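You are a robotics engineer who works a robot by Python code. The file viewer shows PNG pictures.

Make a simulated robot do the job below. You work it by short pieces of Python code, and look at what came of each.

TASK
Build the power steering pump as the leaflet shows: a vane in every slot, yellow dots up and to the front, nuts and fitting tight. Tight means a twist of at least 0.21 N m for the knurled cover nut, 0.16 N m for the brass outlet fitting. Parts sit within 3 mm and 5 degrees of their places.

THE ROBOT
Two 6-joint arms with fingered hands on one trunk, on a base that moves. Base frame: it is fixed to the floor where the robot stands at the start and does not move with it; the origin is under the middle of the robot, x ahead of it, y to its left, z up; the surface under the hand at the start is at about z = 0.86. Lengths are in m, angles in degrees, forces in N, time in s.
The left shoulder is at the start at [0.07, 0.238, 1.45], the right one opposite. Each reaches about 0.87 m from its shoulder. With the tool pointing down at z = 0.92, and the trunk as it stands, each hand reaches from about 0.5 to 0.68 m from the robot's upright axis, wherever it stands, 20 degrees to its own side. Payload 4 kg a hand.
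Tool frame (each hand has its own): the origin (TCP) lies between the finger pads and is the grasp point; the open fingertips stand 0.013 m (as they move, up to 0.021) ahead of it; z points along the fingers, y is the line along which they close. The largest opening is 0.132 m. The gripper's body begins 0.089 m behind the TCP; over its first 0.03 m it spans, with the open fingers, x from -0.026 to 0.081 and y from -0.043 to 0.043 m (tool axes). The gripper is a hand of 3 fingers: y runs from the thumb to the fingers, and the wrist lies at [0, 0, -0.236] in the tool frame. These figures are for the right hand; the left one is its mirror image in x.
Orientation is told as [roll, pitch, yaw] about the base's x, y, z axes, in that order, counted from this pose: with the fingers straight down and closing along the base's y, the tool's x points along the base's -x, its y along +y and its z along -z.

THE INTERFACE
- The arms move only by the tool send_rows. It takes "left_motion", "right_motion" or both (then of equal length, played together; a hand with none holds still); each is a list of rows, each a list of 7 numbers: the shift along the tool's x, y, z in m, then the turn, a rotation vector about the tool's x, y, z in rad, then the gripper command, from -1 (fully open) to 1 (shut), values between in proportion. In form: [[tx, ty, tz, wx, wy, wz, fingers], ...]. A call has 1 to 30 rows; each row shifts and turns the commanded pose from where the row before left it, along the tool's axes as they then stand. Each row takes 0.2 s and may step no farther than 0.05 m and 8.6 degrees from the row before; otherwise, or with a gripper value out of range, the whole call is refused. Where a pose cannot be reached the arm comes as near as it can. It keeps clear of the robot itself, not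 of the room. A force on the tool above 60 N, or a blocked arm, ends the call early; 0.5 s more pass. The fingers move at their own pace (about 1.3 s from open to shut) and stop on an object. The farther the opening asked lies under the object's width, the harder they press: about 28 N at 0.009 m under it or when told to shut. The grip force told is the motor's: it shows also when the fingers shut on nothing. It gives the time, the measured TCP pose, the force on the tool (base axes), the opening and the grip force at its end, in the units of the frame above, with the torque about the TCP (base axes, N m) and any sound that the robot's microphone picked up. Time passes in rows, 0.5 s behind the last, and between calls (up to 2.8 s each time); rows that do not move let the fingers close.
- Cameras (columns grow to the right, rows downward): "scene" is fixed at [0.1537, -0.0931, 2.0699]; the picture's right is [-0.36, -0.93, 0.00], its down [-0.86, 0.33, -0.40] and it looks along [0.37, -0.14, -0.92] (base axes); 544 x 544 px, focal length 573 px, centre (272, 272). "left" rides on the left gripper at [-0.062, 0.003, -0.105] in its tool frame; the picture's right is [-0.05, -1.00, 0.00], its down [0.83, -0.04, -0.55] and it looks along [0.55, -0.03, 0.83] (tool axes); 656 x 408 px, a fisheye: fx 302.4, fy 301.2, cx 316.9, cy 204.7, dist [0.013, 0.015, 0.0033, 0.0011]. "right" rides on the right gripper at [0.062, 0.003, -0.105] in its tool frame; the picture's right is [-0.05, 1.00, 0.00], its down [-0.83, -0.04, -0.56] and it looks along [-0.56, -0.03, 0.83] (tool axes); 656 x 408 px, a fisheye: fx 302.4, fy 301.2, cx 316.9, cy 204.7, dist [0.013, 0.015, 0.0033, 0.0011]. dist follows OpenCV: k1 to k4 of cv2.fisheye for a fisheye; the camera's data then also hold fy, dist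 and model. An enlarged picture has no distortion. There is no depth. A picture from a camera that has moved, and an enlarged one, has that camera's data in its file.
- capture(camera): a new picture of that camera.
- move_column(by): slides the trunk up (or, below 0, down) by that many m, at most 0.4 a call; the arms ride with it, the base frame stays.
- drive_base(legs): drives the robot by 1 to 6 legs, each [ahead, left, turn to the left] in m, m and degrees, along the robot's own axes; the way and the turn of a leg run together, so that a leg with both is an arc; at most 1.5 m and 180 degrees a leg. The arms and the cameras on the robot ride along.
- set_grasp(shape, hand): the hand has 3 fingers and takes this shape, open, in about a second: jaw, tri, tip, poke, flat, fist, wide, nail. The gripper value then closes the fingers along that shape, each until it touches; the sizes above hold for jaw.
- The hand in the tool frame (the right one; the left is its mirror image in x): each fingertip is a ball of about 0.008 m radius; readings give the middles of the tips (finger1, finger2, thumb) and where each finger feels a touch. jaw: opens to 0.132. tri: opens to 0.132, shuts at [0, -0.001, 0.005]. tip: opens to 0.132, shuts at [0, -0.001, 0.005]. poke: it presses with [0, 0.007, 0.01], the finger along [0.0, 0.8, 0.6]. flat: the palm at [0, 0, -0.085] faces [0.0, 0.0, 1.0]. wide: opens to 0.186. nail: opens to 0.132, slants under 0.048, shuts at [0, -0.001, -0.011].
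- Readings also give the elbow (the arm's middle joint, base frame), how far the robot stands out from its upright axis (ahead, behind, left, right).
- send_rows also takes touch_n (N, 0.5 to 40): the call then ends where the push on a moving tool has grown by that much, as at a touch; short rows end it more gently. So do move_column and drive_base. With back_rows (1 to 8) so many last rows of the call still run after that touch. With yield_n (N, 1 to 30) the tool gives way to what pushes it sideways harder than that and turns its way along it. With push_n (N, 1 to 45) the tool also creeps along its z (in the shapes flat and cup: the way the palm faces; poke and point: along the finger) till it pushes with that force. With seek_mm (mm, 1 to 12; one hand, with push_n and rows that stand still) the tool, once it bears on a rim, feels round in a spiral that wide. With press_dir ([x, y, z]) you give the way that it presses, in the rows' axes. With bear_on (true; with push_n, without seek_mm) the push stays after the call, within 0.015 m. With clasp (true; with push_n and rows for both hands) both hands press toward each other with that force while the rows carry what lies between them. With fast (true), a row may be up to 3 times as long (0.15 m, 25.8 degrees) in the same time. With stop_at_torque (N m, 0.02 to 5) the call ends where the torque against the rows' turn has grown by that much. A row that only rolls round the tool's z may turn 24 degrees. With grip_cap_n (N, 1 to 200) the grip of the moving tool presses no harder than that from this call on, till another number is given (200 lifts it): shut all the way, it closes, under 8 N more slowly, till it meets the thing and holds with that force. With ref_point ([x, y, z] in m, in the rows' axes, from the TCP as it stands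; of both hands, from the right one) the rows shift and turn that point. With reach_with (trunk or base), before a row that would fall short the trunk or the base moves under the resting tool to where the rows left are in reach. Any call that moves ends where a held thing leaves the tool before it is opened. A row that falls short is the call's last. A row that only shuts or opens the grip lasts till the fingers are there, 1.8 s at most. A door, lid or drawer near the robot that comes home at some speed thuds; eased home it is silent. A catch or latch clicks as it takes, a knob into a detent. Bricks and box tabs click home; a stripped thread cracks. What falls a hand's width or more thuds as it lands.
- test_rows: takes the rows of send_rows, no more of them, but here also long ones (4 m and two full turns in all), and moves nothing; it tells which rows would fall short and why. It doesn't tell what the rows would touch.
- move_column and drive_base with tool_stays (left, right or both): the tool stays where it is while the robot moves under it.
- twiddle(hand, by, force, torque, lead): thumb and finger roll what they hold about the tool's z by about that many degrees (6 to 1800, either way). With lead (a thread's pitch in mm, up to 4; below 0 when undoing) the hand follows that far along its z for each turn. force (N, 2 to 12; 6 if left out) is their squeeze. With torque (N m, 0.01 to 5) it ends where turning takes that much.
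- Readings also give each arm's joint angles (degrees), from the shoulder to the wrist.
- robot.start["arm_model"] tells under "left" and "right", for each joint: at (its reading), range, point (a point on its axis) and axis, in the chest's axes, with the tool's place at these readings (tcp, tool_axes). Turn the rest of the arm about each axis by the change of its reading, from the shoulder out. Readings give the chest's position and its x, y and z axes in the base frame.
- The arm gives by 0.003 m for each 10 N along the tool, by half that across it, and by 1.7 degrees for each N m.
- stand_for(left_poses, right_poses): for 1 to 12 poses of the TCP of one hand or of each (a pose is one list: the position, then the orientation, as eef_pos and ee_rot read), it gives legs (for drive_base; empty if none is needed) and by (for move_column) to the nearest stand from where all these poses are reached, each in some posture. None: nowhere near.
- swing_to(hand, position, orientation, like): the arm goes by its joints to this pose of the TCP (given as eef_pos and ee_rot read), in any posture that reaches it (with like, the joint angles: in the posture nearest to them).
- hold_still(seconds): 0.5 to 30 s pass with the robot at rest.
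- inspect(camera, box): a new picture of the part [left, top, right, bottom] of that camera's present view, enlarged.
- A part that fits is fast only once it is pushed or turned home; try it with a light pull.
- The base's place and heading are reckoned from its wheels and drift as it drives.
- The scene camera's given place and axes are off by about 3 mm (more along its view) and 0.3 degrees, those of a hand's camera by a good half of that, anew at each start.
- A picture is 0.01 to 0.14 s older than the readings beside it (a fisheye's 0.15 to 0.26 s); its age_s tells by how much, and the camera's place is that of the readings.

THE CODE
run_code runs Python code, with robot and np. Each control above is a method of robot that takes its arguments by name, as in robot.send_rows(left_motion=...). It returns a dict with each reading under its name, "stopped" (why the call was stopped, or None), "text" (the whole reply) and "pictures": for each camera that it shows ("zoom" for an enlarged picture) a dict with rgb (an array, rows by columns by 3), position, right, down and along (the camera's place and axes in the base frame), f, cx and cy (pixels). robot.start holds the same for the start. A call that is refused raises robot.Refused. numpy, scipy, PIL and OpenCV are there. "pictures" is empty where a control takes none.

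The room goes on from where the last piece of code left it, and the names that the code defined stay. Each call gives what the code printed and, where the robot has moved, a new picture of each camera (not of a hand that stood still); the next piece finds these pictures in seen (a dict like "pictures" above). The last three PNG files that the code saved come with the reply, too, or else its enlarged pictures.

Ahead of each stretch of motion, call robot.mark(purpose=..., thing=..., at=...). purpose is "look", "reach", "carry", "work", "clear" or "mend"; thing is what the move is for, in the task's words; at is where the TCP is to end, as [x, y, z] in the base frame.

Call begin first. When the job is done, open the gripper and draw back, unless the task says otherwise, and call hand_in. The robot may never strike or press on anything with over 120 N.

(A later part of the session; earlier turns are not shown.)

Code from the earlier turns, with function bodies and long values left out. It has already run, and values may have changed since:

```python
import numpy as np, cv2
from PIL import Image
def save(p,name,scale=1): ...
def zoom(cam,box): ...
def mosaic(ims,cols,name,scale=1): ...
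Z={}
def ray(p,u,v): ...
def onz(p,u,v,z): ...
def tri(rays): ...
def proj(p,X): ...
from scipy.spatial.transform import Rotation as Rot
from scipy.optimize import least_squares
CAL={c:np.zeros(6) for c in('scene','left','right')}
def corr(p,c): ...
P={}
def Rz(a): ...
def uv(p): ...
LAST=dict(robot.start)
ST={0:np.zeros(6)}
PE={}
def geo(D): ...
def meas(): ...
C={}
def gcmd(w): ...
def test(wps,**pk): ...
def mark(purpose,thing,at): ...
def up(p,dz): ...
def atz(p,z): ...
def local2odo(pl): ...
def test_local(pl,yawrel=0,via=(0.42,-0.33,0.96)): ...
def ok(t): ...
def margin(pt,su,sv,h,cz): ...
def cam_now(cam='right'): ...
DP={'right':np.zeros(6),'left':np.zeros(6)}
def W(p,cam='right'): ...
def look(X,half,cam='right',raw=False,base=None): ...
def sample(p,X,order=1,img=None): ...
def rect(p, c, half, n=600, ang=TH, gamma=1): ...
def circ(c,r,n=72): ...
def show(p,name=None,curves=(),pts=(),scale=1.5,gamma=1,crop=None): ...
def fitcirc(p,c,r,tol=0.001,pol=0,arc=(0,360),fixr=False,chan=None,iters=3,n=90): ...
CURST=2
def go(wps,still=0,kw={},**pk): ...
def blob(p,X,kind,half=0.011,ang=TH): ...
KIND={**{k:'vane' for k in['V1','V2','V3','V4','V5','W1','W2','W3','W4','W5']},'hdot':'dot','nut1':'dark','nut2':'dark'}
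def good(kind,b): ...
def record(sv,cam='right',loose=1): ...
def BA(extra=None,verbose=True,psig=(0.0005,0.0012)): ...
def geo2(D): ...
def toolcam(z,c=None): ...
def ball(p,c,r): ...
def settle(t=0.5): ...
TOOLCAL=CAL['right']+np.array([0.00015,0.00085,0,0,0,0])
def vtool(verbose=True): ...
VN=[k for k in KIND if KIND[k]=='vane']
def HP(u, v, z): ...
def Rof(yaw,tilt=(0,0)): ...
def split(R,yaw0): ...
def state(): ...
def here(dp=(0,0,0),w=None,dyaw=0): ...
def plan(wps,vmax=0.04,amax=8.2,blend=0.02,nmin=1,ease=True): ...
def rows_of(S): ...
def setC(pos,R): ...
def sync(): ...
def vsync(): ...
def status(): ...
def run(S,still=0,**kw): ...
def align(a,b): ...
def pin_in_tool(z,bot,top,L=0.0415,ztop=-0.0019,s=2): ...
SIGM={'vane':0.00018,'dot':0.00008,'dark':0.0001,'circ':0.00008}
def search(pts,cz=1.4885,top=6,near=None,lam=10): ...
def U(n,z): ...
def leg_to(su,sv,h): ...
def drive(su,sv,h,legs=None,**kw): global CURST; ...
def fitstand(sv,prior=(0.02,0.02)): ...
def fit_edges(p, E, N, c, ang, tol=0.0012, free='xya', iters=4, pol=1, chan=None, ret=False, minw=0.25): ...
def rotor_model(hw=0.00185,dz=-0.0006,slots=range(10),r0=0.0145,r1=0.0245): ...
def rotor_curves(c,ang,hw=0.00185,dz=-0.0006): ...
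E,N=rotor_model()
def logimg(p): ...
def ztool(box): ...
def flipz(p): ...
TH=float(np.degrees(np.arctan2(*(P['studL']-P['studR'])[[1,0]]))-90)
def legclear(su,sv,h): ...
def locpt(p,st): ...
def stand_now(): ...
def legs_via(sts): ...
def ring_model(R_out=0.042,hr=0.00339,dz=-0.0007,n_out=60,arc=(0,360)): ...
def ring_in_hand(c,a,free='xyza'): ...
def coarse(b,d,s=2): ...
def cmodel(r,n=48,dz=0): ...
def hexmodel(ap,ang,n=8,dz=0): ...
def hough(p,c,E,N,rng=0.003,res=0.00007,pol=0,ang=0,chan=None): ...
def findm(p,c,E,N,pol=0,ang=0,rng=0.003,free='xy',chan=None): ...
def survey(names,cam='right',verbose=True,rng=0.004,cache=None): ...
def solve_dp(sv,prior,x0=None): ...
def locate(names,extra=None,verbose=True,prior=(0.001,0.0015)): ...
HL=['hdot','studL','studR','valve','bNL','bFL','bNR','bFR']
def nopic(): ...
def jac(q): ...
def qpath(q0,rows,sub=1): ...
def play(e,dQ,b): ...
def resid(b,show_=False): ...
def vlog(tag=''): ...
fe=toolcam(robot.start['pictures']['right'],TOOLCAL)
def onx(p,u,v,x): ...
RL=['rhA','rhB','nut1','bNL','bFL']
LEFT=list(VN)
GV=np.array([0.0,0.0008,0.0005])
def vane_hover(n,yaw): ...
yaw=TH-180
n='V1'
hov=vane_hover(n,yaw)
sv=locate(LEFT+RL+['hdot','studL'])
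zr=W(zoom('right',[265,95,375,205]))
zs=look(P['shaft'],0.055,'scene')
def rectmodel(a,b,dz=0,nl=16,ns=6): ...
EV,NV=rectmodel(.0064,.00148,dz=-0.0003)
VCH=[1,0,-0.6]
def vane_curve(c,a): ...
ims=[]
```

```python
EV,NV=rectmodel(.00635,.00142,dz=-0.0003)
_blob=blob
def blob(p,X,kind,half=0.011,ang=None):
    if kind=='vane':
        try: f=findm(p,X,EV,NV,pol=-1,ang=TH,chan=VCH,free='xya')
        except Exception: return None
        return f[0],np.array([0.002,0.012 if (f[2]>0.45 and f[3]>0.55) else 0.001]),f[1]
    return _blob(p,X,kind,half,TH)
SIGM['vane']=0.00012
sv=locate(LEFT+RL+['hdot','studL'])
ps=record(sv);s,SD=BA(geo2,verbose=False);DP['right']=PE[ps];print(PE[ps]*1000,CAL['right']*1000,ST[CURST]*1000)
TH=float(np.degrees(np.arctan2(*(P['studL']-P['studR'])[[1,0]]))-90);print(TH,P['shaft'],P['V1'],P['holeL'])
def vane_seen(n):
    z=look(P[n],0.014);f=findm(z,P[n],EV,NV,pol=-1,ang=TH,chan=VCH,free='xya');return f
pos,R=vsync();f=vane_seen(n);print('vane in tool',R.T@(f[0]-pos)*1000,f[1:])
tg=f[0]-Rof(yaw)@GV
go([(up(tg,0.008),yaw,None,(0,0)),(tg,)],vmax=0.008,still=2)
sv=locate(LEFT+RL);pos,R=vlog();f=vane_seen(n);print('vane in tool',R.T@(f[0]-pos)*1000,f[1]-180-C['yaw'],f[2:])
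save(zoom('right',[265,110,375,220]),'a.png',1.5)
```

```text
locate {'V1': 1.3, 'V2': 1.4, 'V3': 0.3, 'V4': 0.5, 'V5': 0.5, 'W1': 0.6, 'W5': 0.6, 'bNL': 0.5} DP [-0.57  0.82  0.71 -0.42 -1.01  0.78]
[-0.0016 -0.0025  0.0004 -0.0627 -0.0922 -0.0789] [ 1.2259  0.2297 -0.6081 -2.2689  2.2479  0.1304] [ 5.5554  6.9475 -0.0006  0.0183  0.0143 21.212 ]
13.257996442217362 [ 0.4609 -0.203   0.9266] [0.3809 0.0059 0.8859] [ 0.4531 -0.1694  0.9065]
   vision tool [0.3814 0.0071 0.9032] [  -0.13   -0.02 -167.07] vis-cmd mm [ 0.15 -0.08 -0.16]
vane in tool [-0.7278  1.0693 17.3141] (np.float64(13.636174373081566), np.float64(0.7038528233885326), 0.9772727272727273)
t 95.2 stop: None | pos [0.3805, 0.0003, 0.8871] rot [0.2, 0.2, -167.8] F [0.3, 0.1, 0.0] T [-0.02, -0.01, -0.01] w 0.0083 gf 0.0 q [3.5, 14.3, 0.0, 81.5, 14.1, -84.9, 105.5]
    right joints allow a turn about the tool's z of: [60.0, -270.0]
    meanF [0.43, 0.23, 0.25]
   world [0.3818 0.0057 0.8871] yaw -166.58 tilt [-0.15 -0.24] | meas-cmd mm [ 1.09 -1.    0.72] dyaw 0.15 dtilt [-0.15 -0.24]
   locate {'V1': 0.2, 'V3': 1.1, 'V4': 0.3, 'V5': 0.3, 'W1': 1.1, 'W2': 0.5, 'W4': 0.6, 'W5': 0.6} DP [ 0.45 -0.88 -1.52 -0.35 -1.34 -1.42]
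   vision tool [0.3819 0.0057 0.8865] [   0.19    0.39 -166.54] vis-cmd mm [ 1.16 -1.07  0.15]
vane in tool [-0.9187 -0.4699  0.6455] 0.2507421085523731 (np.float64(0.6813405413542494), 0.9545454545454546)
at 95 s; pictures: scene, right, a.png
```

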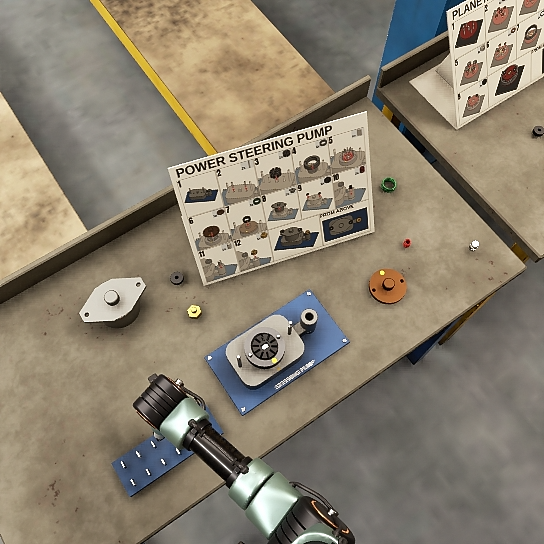

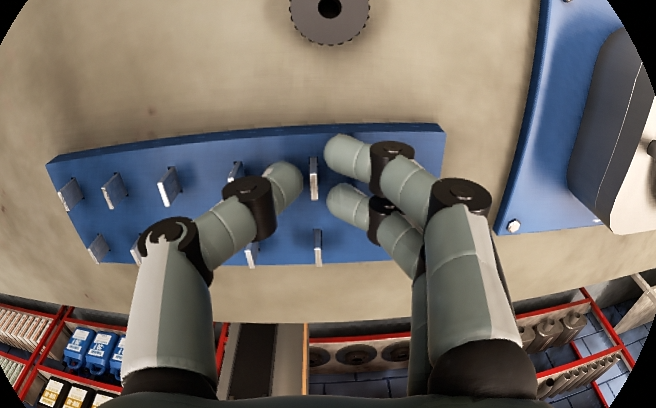

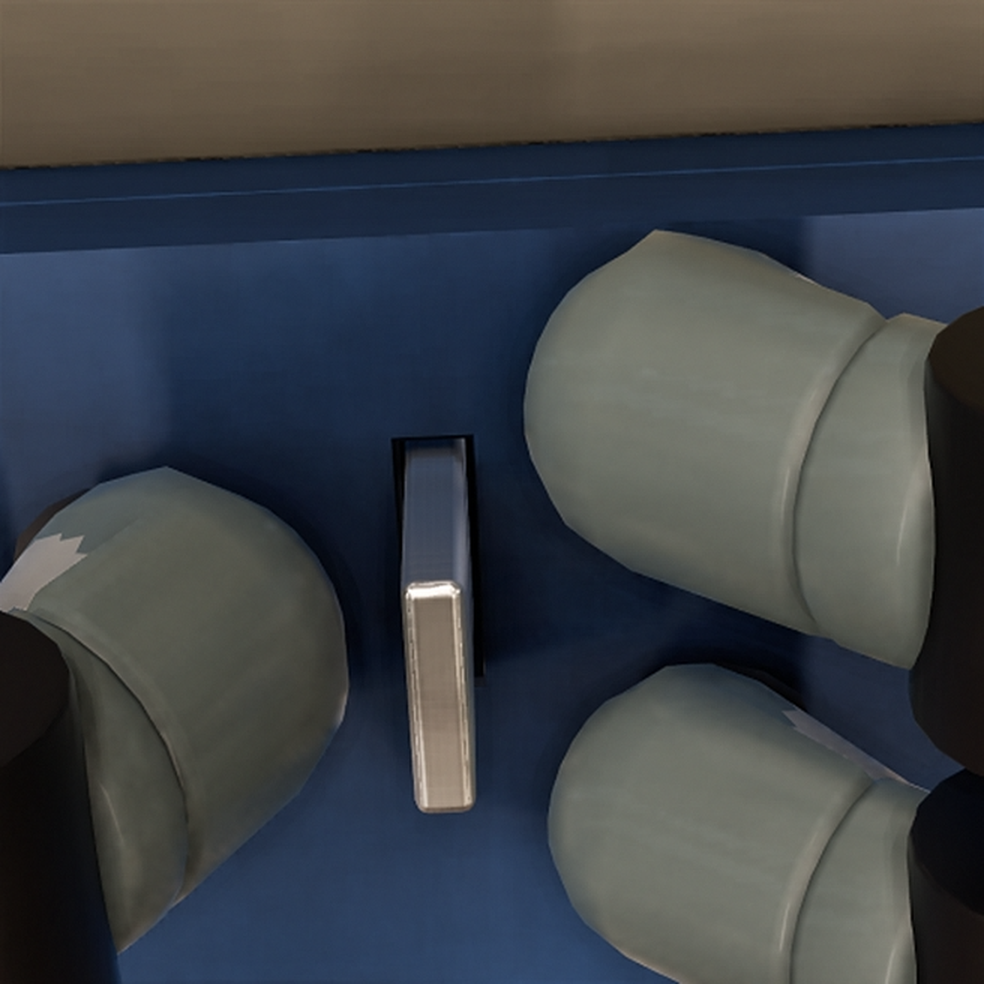

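```python
GV=np.array([-0.0006,0.0017,0.0008])
d=f[0]-R@GV-pos;d[2]=0
r=run([here(d),here(d,0.0)],still=3,grip_cap_n=6)
print(r['right_fingertips'])
sv=locate([k for k in LEFT if k!=n]+RL);pos,R=vlog();f=vane_seen(n);print('vane in tool',R.T@(f[0]-pos)*1000,f[1]-180-C['yaw'],f[2:],'moved',(f[0]-P[n])*1000)
save(zoom('right',[265,110,375,220]),'a.png',1.5)
```

```text
t 96.3 stop: None | pos [0.3803, 0.0016, 0.8857] rot [0.2, 0.2, -167.8] F [-1.0, 0.5, -0.1] T [0.02, 0.01, -0.01] w 0.0 gf 6.7 q [3.6, 14.1, 0.0, 81.4, 13.8, -84.9, 105.5]
    right_touch: [[0.0063, 0.0034, 0.0052], [-0.0074, 0.0016, 0.0048], [0.0, -0.0002, 0.0025]]
    right joints allow a turn about the tool's z of: [60.0, -270.0]
    meanF [0.01, -0.38, 0.63]
   world [0.3816 0.007  0.8857] yaw -166.58 tilt [-0.15 -0.24] | meas-cmd mm [ 0.52 -0.67 -0.84] dyaw -0.05 dtilt [-0.06  0.18]
[[0.0119, 0.0053, 0.0045], [-0.0125, 0.0072, 0.0052], [-0.0002, -0.0068, 0.0027]]
   locate {'V3': 0.7, 'V4': 0.5, 'V5': 0.2, 'W1': 1.1, 'W2': 0.7, 'W4': 0.6, 'W5': 0.5} DP [-0.32  0.59 -1.65 -0.78 -1.45 -0.88]
   vision tool [0.381  0.0071 0.8866] [   0.19    0.28 -166.55] vis-cmd mm [-0.07 -0.62  0.04]
vane in tool [-0.5979  0.3583  0.6872] -1.7170230600970342 (np.float64(0.41889707308042995), 0.6590909090909091) moved [-0.4112  0.6724  0.    ]
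at 96 s; pictures: scene, right, a.png
```

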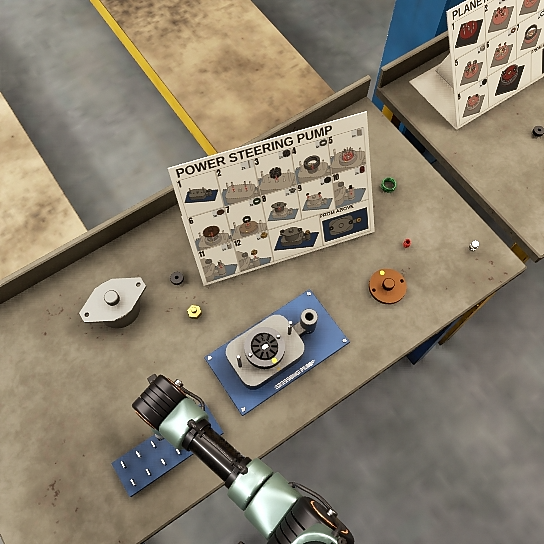

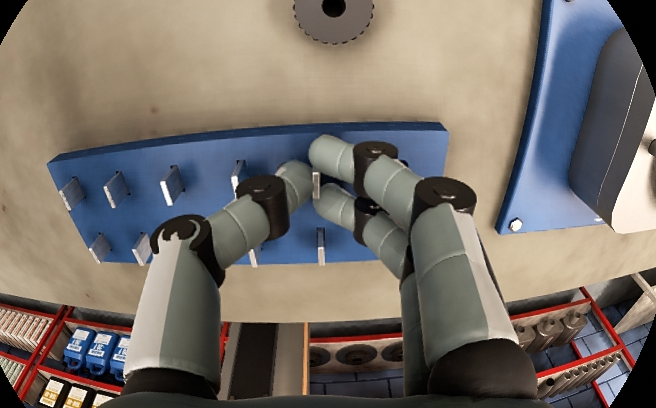

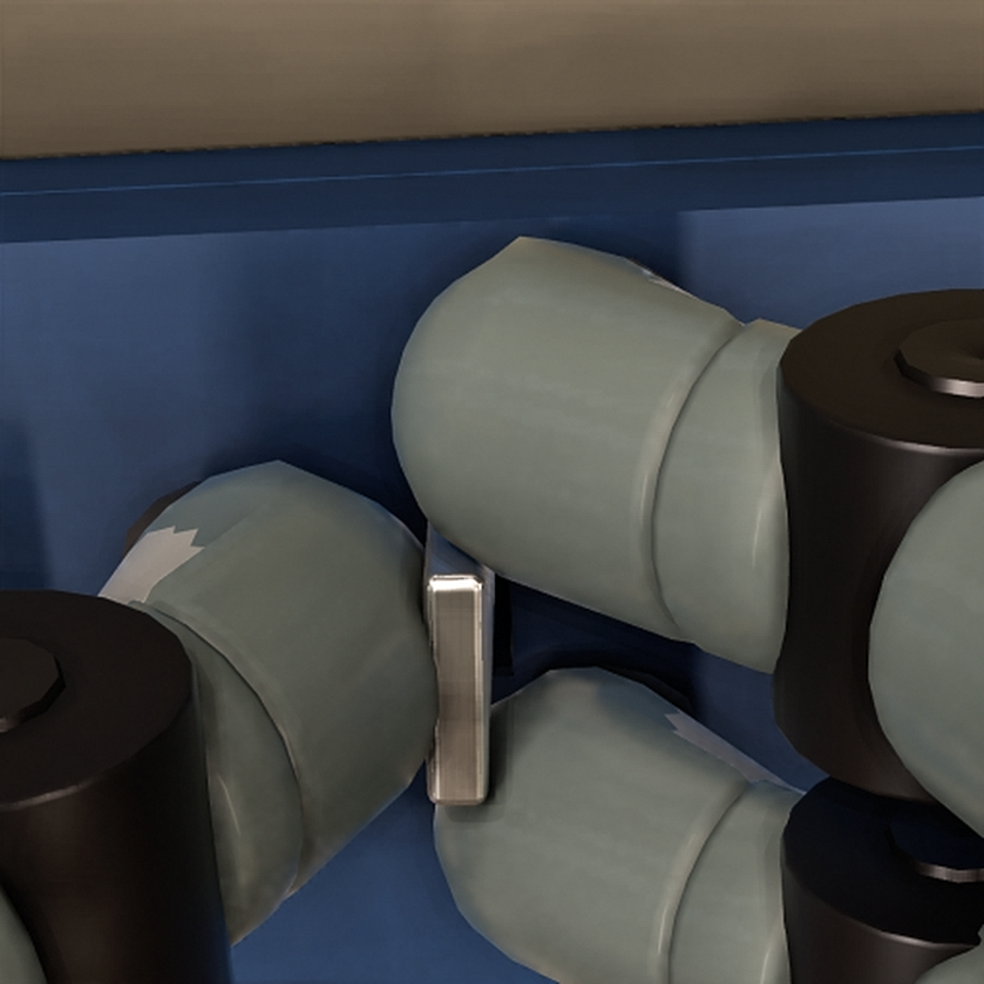

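```python
mark('carry','vane',HP(20,0,0.942))
go([(up(C['p'],0.03),)],vmax=0.012,still=2)
print(LAST['right_fingertips'])
zt=flipz(ztool([265,110,375,220]));save(zt,'a.png',1.5)
zl=look(up(C['p'],-0.008),0.025,'left');save(zl,'b.png',1.2)
```

```text
t 97.6 stop: None | pos [0.3803, 0.0032, 0.9179] rot [0.2, 0.2, -167.8] F [0.1, 0.0, 0.0] T [0.0, 0.02, 0.01] w 0.0 gf 5.5 q [2.9, 15.3, 0.0, 87.7, 15.0, -90.3, 107.0]
    right_touch: [[0.0059, 0.0019, 0.0046], [-0.0083, 0.001, 0.0051], [-0.0028, -0.0004, 0.0038]]
    right joints allow a turn about the tool's z of: [60.0, -280.0]
    meanF [-0.06, 0.82, 0.3]
   world [0.3816 0.0086 0.9179] yaw -166.58 tilt [-0.15 -0.24] | meas-cmd mm [0.56 1.55 1.33] dyaw -0.04 dtilt [-0.02  0.08]
[[0.0119, 0.0053, 0.0045], [-0.0117, 0.0056, 0.0049], [0.0005, -0.0071, 0.0042]]
at 98 s; pictures: scene, right, a.png, b.png
```

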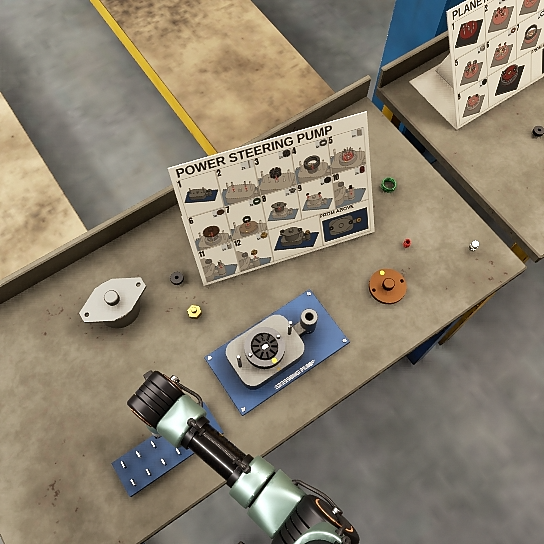

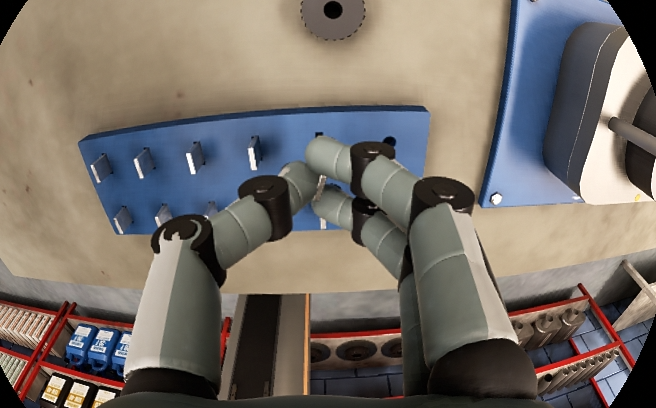

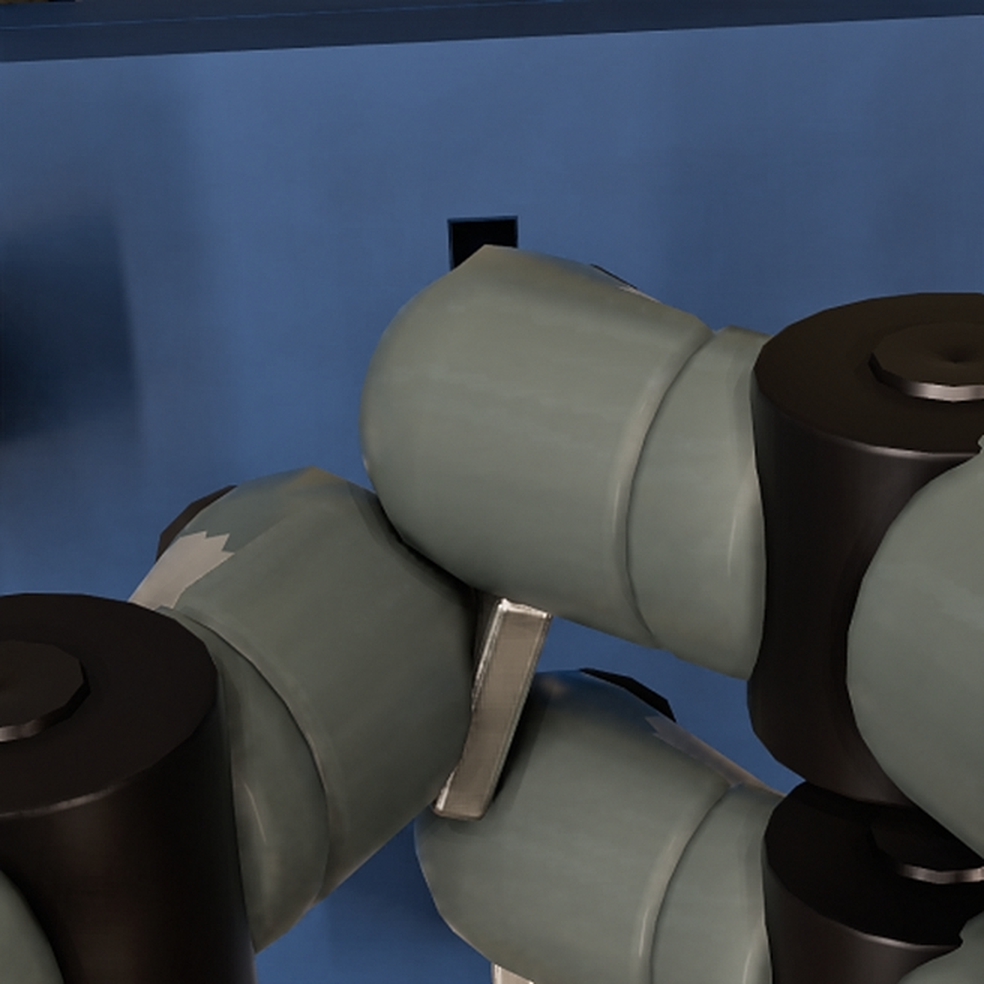

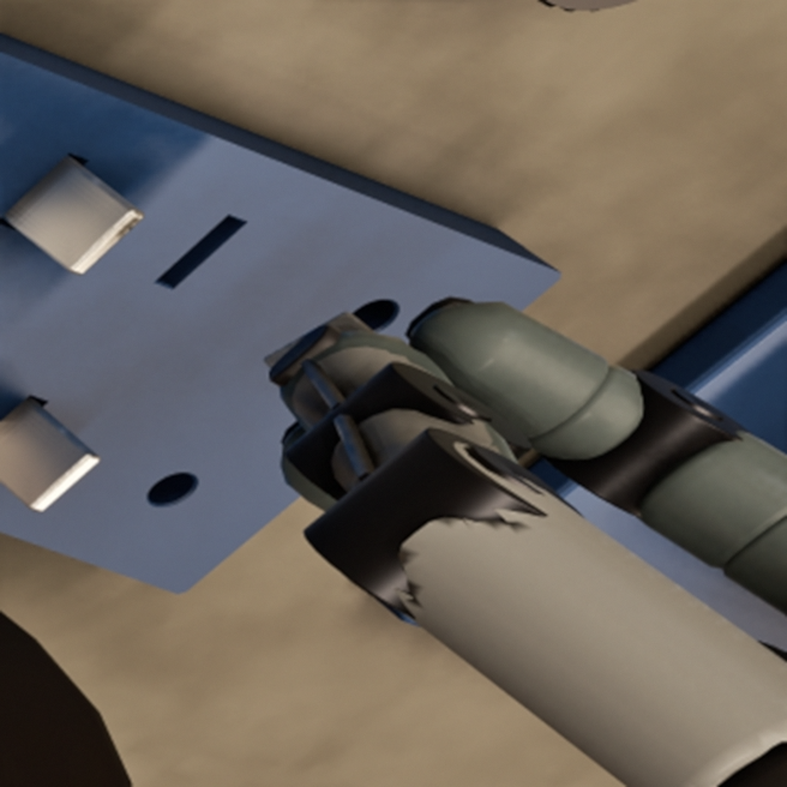

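```python
z0=zoom('right',[290,150,350,210])
r=settle(1.0)
z1=zoom('right',[290,150,350,210])
sv=locate([k for k in LEFT if k!=n]+RL);pos,R=vsync()
zl=look(up(C['p'],-0.012),0.014,'left',raw=True)
mosaic([z0['rgb'],z1['rgb']],2,'a.png');save(zl,'b.png',1.5)
svl=survey(['V2','V3','W1','W2','nut1'],cam='left')
```

```text
t 98.6 stop: None | pos [0.3805, 0.003, 0.9178] rot [0.2, 0.2, -167.8] F [-0.5, -1.2, -0.5] T [0.01, 0.03, 0.02] w 0.0 gf 5.9 q [2.9, 15.3, 0.0, 87.6, 15.0, -90.3, 107.0]
    right_touch: [-, [-0.0081, 0.0006, 0.0048], [-0.0029, -0.0014, 0.0041]]
   tips [[0.0116, 0.0041, 0.0048], [-0.0119, 0.0049, 0.0052], [-0.0003, -0.006, 0.0029]]
   world [0.3818 0.0084 0.9178] yaw -166.58 tilt [-0.15 -0.24] | meas-cmd mm [0.76 1.35 1.23] dyaw -0.04 dtilt [-0.02  0.08]
   locate {'V2': 0.7, 'V3': 0.6, 'V4': 0.4, 'V5': 0.4, 'W5': 0.6, 'nut1': 0.7, 'bNL': 0.5} DP [ 0.01 -0.05  0.53  0.07 -0.65 -2.73]
   vision tool [0.381  0.0082 0.9167] [   0.16    0.39 -166.56] vis-cmd mm [-0.04  1.09  0.11]
   V2 off [-0.49 -0.48] dims [ 2. 12.] ang 14.6 
   V3 off [-0.48 -0.49] dims [ 2. 12.] ang 14.1 
   W1 off [-1.18 -0.99] dims [2. 1.] ang 14.5 REJ
   W2 off [-0.95 -0.78] dims [2. 1.] ang 12.4 REJ
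   nut1 off [-0.41 -0.58] dims [8.42 8.6 ] ang -7.3
at 99 s; pictures: scene, a.png, b.png
```

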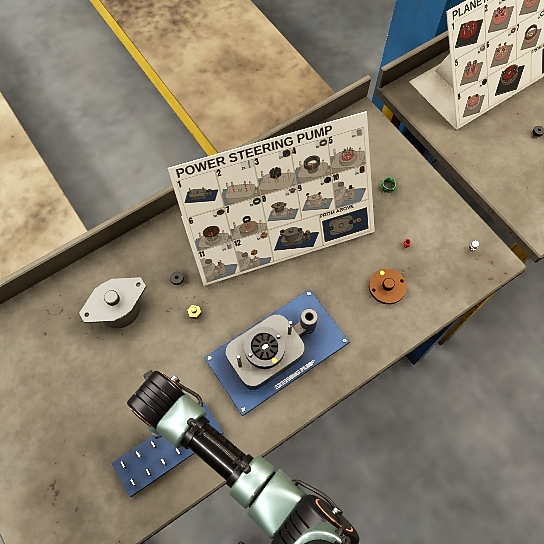

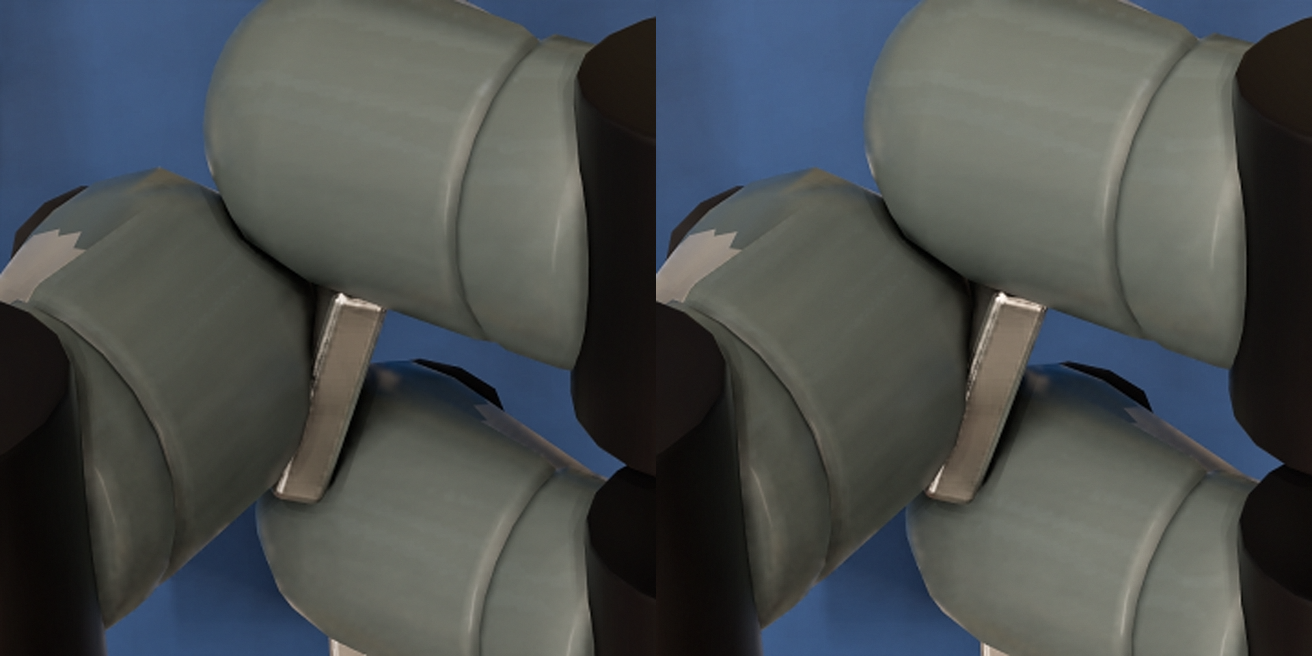

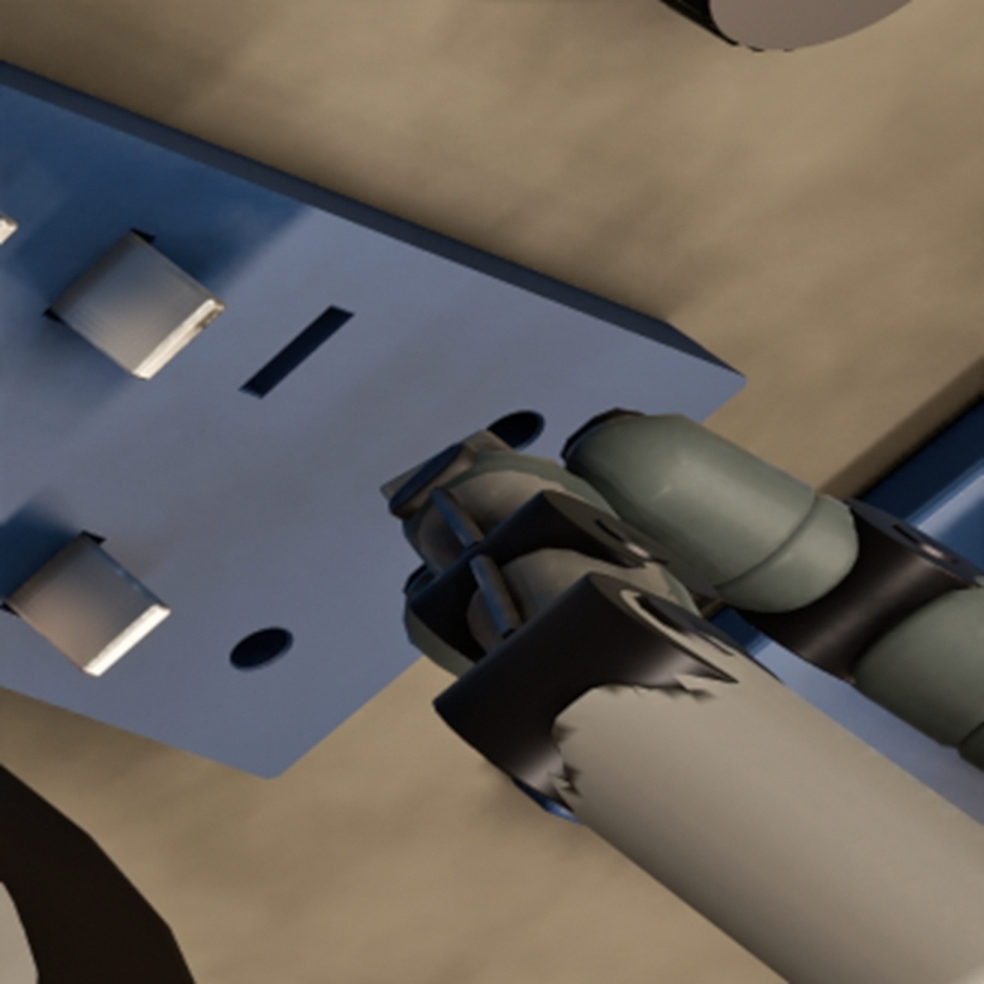

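```python
VH=0.0215
def vane_pts(x):  # pose in tool: centre of top, rotvec; vane axes: x width, y thickness, z down
    Rv=Rot.from_rotvec(x[3:]).as_matrix();return lambda q:np.array(q)@Rv.T+x[:3]
def vane_wire(x,pos=np.zeros(3),R=np.eye(3)):
    T=vane_pts(x);a,b=.0064,.00145;ring=lambda z:[[a,b,z],[-a,b,z],[-a,-b,z],[a,-b,z],[a,b,z]]
    cs=[ring(.0003),ring(VH)]+[[[s*a,t*b,.0003],[s*a,t*b,VH]] for s in(1,-1) for t in(1,-1)]
    return [T(c)@R.T+pos for c in cs]
def left_fix(names,z):
    svl=survey(names,cam='left',verbose=False)
    def f(x): return np.concatenate([x/np.array([.002]*3+[.003]*3)]+[(proj(W(corr(zz,x),'left'),P[k])-q)/(zz['f']*0.0005) for k,(zz,q) in svl.items()])
    s=least_squares(f,np.zeros(6),x_scale=.001);print('   left fix',list(svl),(s.x*1000).round(2),np.abs(s.fun[6:]).max().round(1));return W(corr(z,s.x),'left')
pl=left_fix(['V2','V3','V4','W3','nut1','bNL','bFL'],zl)
tc=toolcam(z1,TOOLCAL)
def f(x):
    T=vane_pts(x)
    return np.concatenate([(proj(tc,T([[.0063,0,.0003],[-.0063,0,.0003]]))-np.array([[1021-656,298],[950-656,499]])).ravel()/3,
      (proj(pl,T([[-.0064,-.0014,VH-.0002],[.0064,-.0014,VH-.0002]])@R.T+pos)-np.array([[381,487],[487,430]])/1.5).ravel()/1.5,[(x[2]-.0007)/.0007]])
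s=least_squares(f,np.array([0,0.001,.0007,0.1,0,.3]),x_scale=[1e-3]*3+[.05]*3);xv=s.x
print(xv[:3]*1000,np.degrees(xv[3:]),s.fun.round(1),'bottom',vane_pts(xv)([0,0,VH])*1000)
mosaic([show(tc,None,vane_wire(xv),scale=1),show(pl,None,vane_wire(xv,pos,R),scale=1)],2,'a.png')
```

```text
left fix ['V2', 'V3', 'nut1'] [ 0.23 -0.33  0.06  0.08  0.01 -0.44] 0.2
[-1.7439  2.0617  0.6476] [-2.2164  1.4285 19.1769] [-0.  -0.1  0.   0.1 -0.9  0.6  0.8 -0.5 -0.1] bottom [-1.3559  2.9665 22.1251]
at 99 s; pictures: a.png
```

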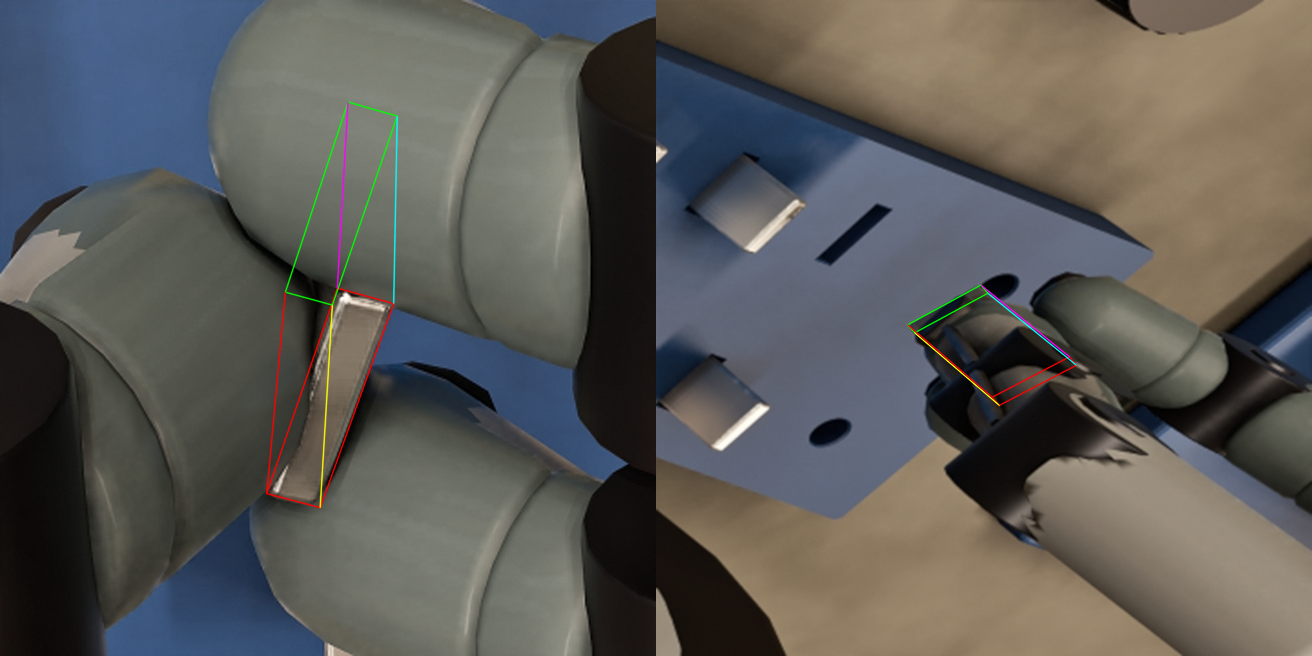

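```python
zs=Z['s_rot']
fa=fit_edges(logimg(Z['rot_a']),E,N,atz(P['shaft'],.9285),TH+90,tol=0.001);fb=fit_edges(logimg(zs),E,N,atz(P['shaft'],.9285),TH+90,tol=0.001)
X,e=tri([ray(Z['rot_a'],*proj(Z['rot_a'],fa[0])),ray(zs,*proj(zs,fb[0]))]);print('rotor',X,(X-P['shaft'])*1000,e,fa[1]-TH,fb[1]-TH,fb[2:])
P['rot']=X;ROTA=fa[1]
d0=atz(HP(-35.7,0,0),.929)
da=blob(Z['ring_a'],d0,'dot')[0];db=blob(zs,d0,'dot')[0]
X,e=tri([ray(Z['ring_a'],*proj(Z['ring_a'],da)),ray(zs,*proj(zs,db))]);print('ring dot',X,(uv(X)-uv(P['shaft']))*1000,e);P['rdot2']=X;KIND['rdot2']='dot'
im=rect(Z['rot_a'],up(P['rot'],-.0003),0.032,1280,gamma=.6)
for r_ in(12.6,26,27,28,29,30): cv2.circle(im,(640*16-8,640*16-8),int(r_*20*16),(0,255,0) if r_%2 else (255,0,0),1,cv2.LINE_AA,4)
Image.fromarray(im).save('a.png')
```

```text
rotor [ 0.4613 -0.2036  0.928 ] [ 0.3838 -0.5698  1.3416] [4.443739943645009e-05, 4.443739943649956e-05] 89.982712076465 90.11077104966806 (0.00015041360472313258, 0.485)
ring dot [ 0.4263 -0.2106  0.9281] [-35.465    0.5899   1.4452] [2.076604043339355e-05, 2.0766040433516098e-05]
at 99 s; pictures: a.png
```

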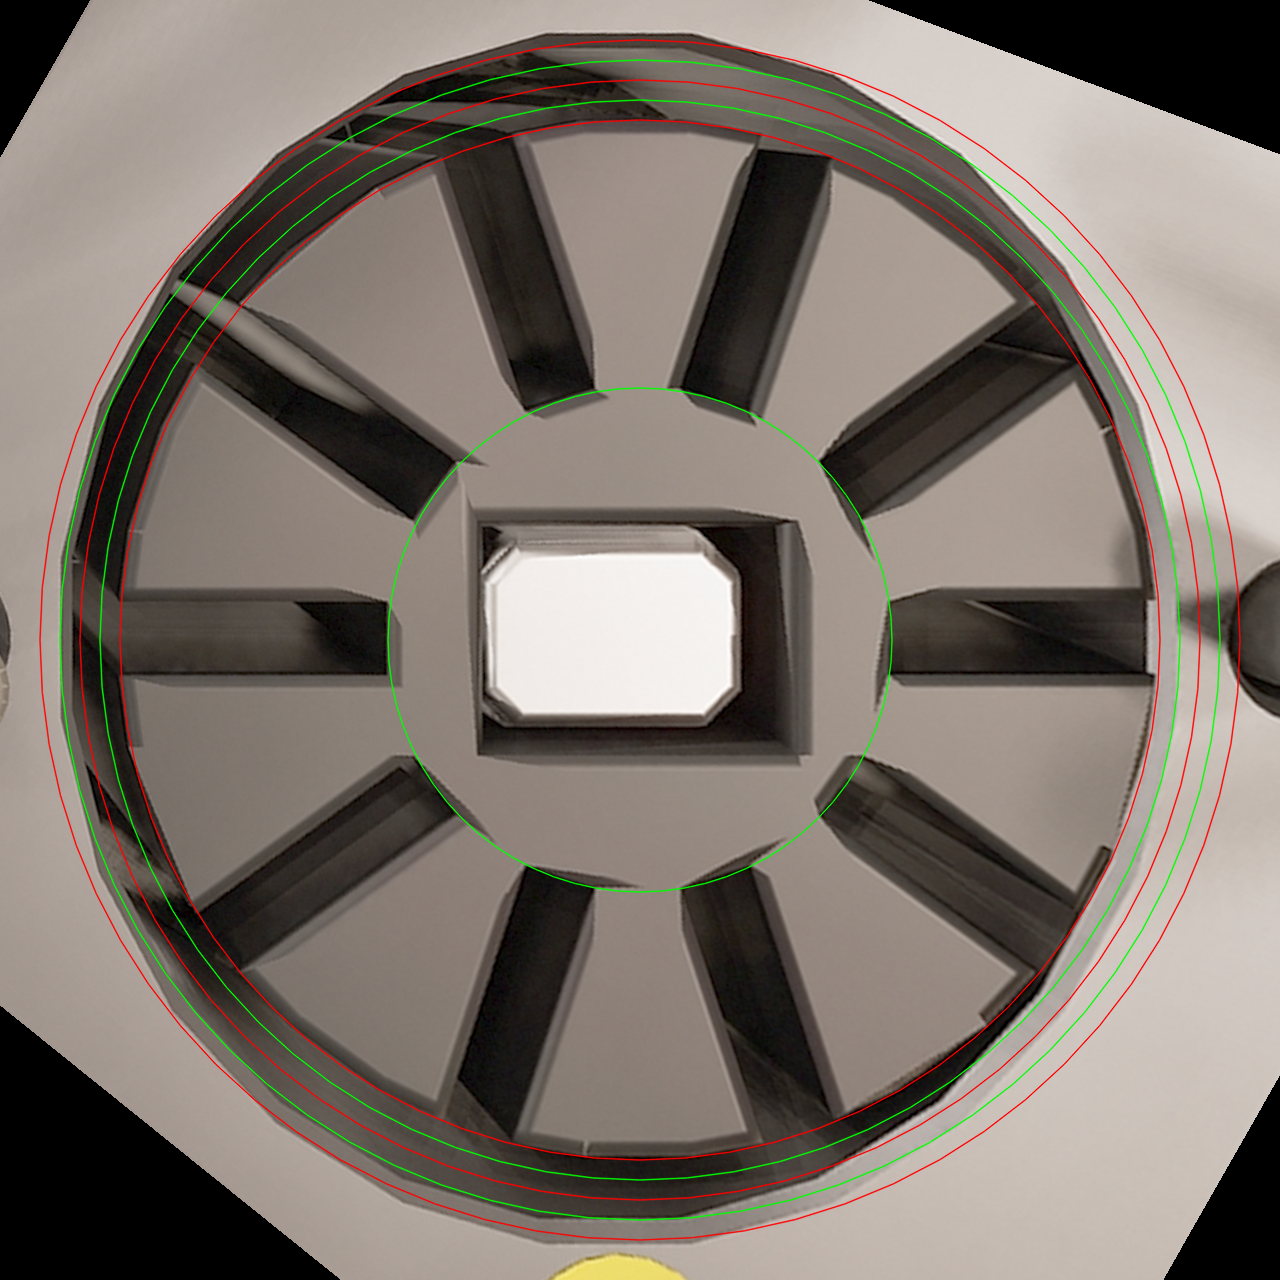

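```python
import inspect as _ins, types
names=[k for k,v in globals().items() if isinstance(v,types.FunctionType)]
np.set_printoptions(precision=4,suppress=True)
print({k:np.round(v,4).tolist() for k,v in P.items()})
print(HL,RL,LEFT,VH,GV,xv,ROTA,TH)
```

```text
{'V1': [0.3809, 0.0059, 0.8859], 'V2': [0.3732, 0.0389, 0.8859], 'V3': [0.3654, 0.072, 0.8859], 'V4': [0.3576, 0.1051, 0.8859], 'V5': [0.3498, 0.1382, 0.8859], 'W1': [0.3422, -0.0032, 0.8857], 'W2': [0.3343, 0.0298, 0.8859], 'W3': [0.3266, 0.0629, 0.8859], 'W4': [0.3188, 0.096, 0.886], 'W5': [0.311, 0.1291, 0.8859], 'bFL': [0.4957, -0.0891, 0.8692], 'bFR': [0.5554, -0.3439, 0.8692], 'bNL': [0.3672, -0.1194, 0.8692], 'bNR': [0.4273, -0.3743, 0.8691], 'cboss': [0.6792, 0.0632, 0.9329], 'ch1': [0.6649, 0.1236, 0.9153], 'ch2': [0.6924, 0.0027, 0.9153], 'fit': [0.6049, -0.0911, 0.8902], 'holeL': [0.4531, -0.1694, 0.9065], 'holeR': [0.4688, -0.2367, 0.9065], 'nut1': [0.4507, 0.0129, 0.8737], 'nut2': [0.6973, -0.0791, 0.8736], 'pboss': [0.5102, -0.5188, 0.8827], 'pdot': [0.5429, -0.5198, 0.8682], 'ph1': [0.5112, -0.484, 0.8683], 'ph2': [0.5084, -0.553, 0.8683], 'pinA': [0.3898, -0.031, 0.907], 'pinB': [0.351, -0.0402, 0.9072], 'rFL': [0.3619, 0.1611, 0.8714], 'rFR': [0.4116, -0.0477, 0.8722], 'rNL': [0.2884, 0.1439, 0.8716], 'rNR': [0.3385, -0.0653, 0.8715], 'red': [0.5903, -0.6072, 0.8751], 'rotor': [0.6697, -0.6941, 0.88], 'shaft': [0.4609, -0.203, 0.9266], 'spool': [0.5263, -0.7457, 0.8848], 'studR': [0.4751, -0.2633, 0.9772], 'valve': [0.4867, -0.3122, 0.9322], 'ring': [0.8738, -0.6405, 0.8812], 'green': [0.7476, -0.6347, 0.875], 'hdot': [0.412, -0.2145, 0.9067], 'studL': [0.4467, -0.1427, 0.9773], 'rdot': [0.8833, -0.6748, 0.8818], 'rh1': [0.8403, -0.6501, 0.8815], 'rh2': [0.907, -0.6308, 0.8812], 'rhA': [0.3898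, -0.031, 0.871], 'rhB': [0.351, -0.0402, 0.871], 'rot': [0.4613, -0.2036, 0.928], 'rdot2': [0.4263, -0.2106, 0.9281]}
['hdot', 'studL', 'studR', 'valve', 'bNL', 'bFL', 'bNR', 'bFR'] ['rhA', 'rhB', 'nut1', 'bNL', 'bFL'] ['V1', 'V2', 'V3', 'V4', 'V5', 'W1', 'W2', 'W3', 'W4', 'W5'] 0.0215 [-0.0006  0.0017  0.0008] [-0.0017  0.0021  0.0006 -0.0387  0.0249  0.3347] 103.24070851868237 13.257996442217362
at 99 s; pictures: none, as the robot has not moved
```

```python
print(LAST['text'])
r_=cam_now('right');l_=cam_now('left');s_=cam_now('scene')
save(r_,'r.png',1.5);save(l_,'l.png',1.5);save(s_,'s.png',1.5)
```

```text
time_s: 98.6
left_eef_pos: [0.3268, 0.4924, 1.1563]
left_ee_rot: [0.0, 0.1, 29.9]
left_ft_force: [-0.3, 0.0, -0.6]
left_mean force: [-0.21, -0.01, 0.07]
left_torque: [0.01, 0.02, -0.01]
left_grip_width: 0.1319
left_gripper_force: 0.1
left_shape: jaw
left_fingertips: [[-0.0115, 0.0744, 0.0052], [0.0122, 0.0746, 0.0055], [0.0, -0.0754, 0.0046]]
left_joint angles: [49.5, -14.0, 0.0, 60.7, -9.6, -110.8, 97.4]
left_elbow: [0.039, 0.3777, 1.3106]
right_eef_pos: [0.3805, 0.003, 0.9178]
right_ee_rot: [0.2, 0.2, -167.8]
right_ft_force: [-0.5, -1.2, -0.5]
right_mean force: [0.11, 0.1, 0.09]
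right_torque: [0.01, 0.03, 0.02]
right_grip_width: 0.0
right_gripper_force: 5.9
right_shape: tip
right_fingertips: [[0.0116, 0.0041, 0.0048], [-0.0119, 0.0049, 0.0052], [-0.0003, -0.006, 0.0029]]
right_touch: [-, [-0.0081, 0.0006, 0.0048], [-0.0029, -0.0014, 0.0041]]
right_joint angles: [2.9, 15.3, 0.0, 87.6, 15.0, -90.3, 107.0]
right_elbow: [0.0948, -0.1439, 1.1831]
trunk travel left (down, up): [-0.935, 0.005]
robot x, y, heading: [-0.1649, 0.0777, 29.7]
stands out: [0.719, 0.271, 0.303, 0.388]
chest position: [-0.1611, 0.0788, 1.4885]
chest axes: [[0.8679, 0.4968, -0.0028], [-0.4968, 0.8679, 0.0007], [0.0028, 0.0007, 1.0]]
at 99 s; pictures: r.png, l.png, s.png
```

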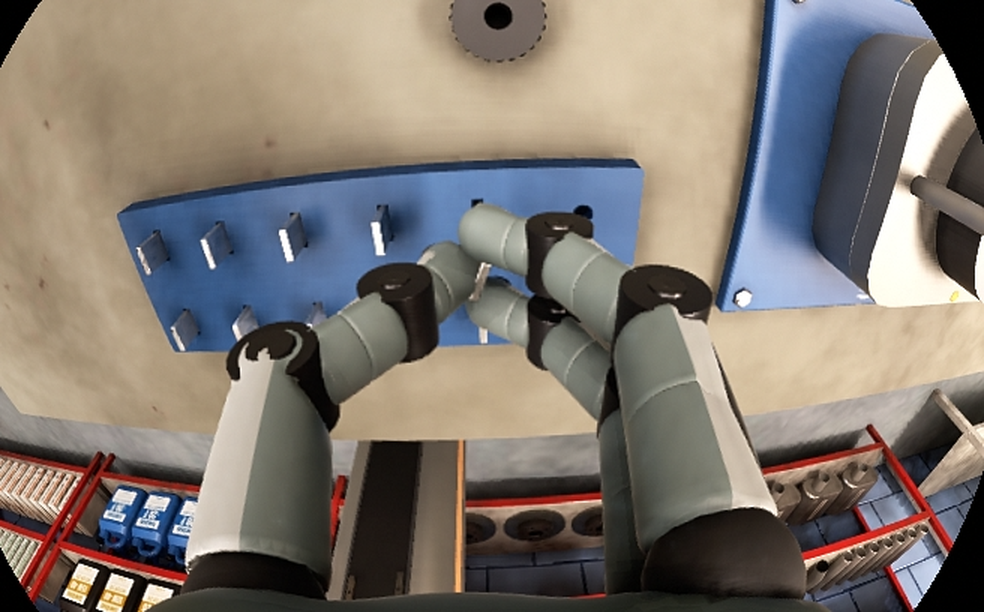

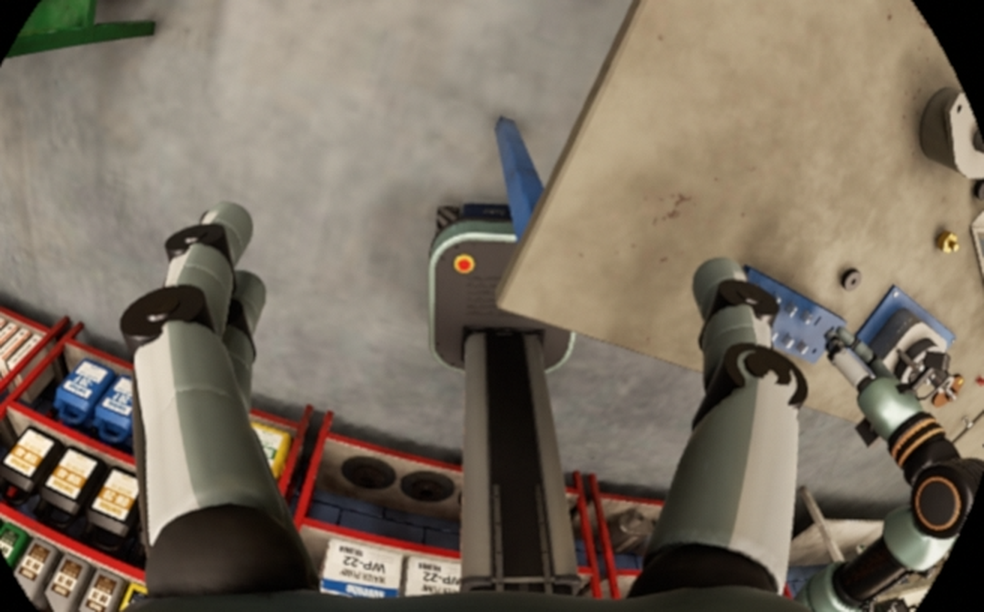

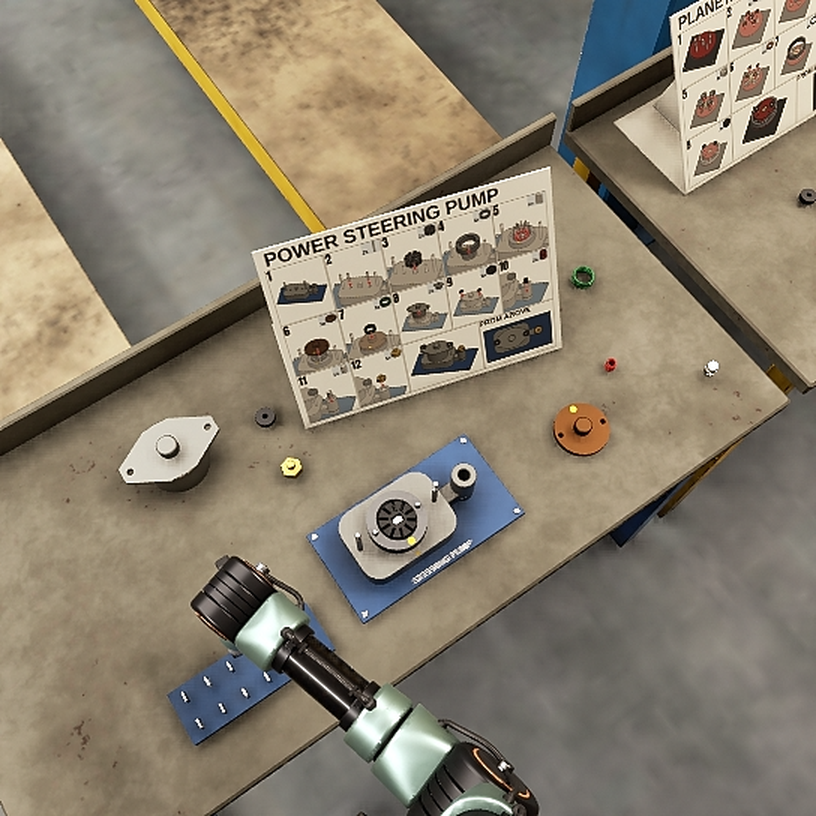

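```python
z=ztool([290,150,350,220])
show(z,'a.png',curves=vane_wire(xv),scale=1.2)
print(z['rgb'].shape)
RW={0:28.4,1:29.0,2:29.4,3:28.7,4:27.2,5:26.3,6:27.0,7:29.0,8:29.7,9:29.0}
def slot(k,z=0.928):
    r=(12.6+RW[k])/2/1000
    return np.r_[(P['rot']+Rz(ROTA+36*k)@np.array([r,0,0]))[:2],z]
yaw=ROTA+36*9-360-180+np.degrees(xv[5])+1.5;print(yaw)
vb=vane_pts(xv)([0,0,VH]);print(vb)
hv=slot(9,0.928+0.0085)-Rof(yaw)@vb;print(hv)
wps=[(atz(C['p']+[0,-0.02,0],0.968),-160,None,(0,0)),(HP(-48,70,0.972),-115),(HP(-20,22,0.968),yaw),(hv,yaw)]
test(wps);print(plan(wps).round(3))
```

```text
(656, 656, 3)
-92.08236953567368
[-0.0014  0.003   0.0221]
[ 0.4665 -0.183   0.9586]
every row is in reach
right fingertips at the last pose, as now bent (base frame): [[0.466, -0.178, 0.955], [0.465, -0.202, 0.955], [0.455, -0.19, 0.957]]
[[   0.381   -0.001    0.939 -163.718    0.      -0.036   -0.237]
 [   0.382   -0.021    0.967 -156.976    0.      -0.002   -0.014]
 [   0.385   -0.045    0.969 -148.817    0.       0.       0.   ]
 [   0.388   -0.069    0.97  -140.657    0.       0.       0.   ]
 [   0.391   -0.094    0.97  -132.498    0.       0.       0.   ]
 [   0.395   -0.118    0.971 -124.338    0.       0.       0.   ]
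 [   0.399   -0.141    0.972 -116.179    0.       0.       0.   ]
 [   0.41    -0.158    0.971 -108.019    0.       0.       0.   ]
 [   0.423   -0.173    0.969  -99.86     0.       0.       0.   ]
 [   0.448   -0.185    0.964  -92.241    0.       0.       0.   ]
 [   0.466   -0.183    0.959  -92.082    0.       0.       0.   ]]
at 99 s; pictures: scene, a.png
```

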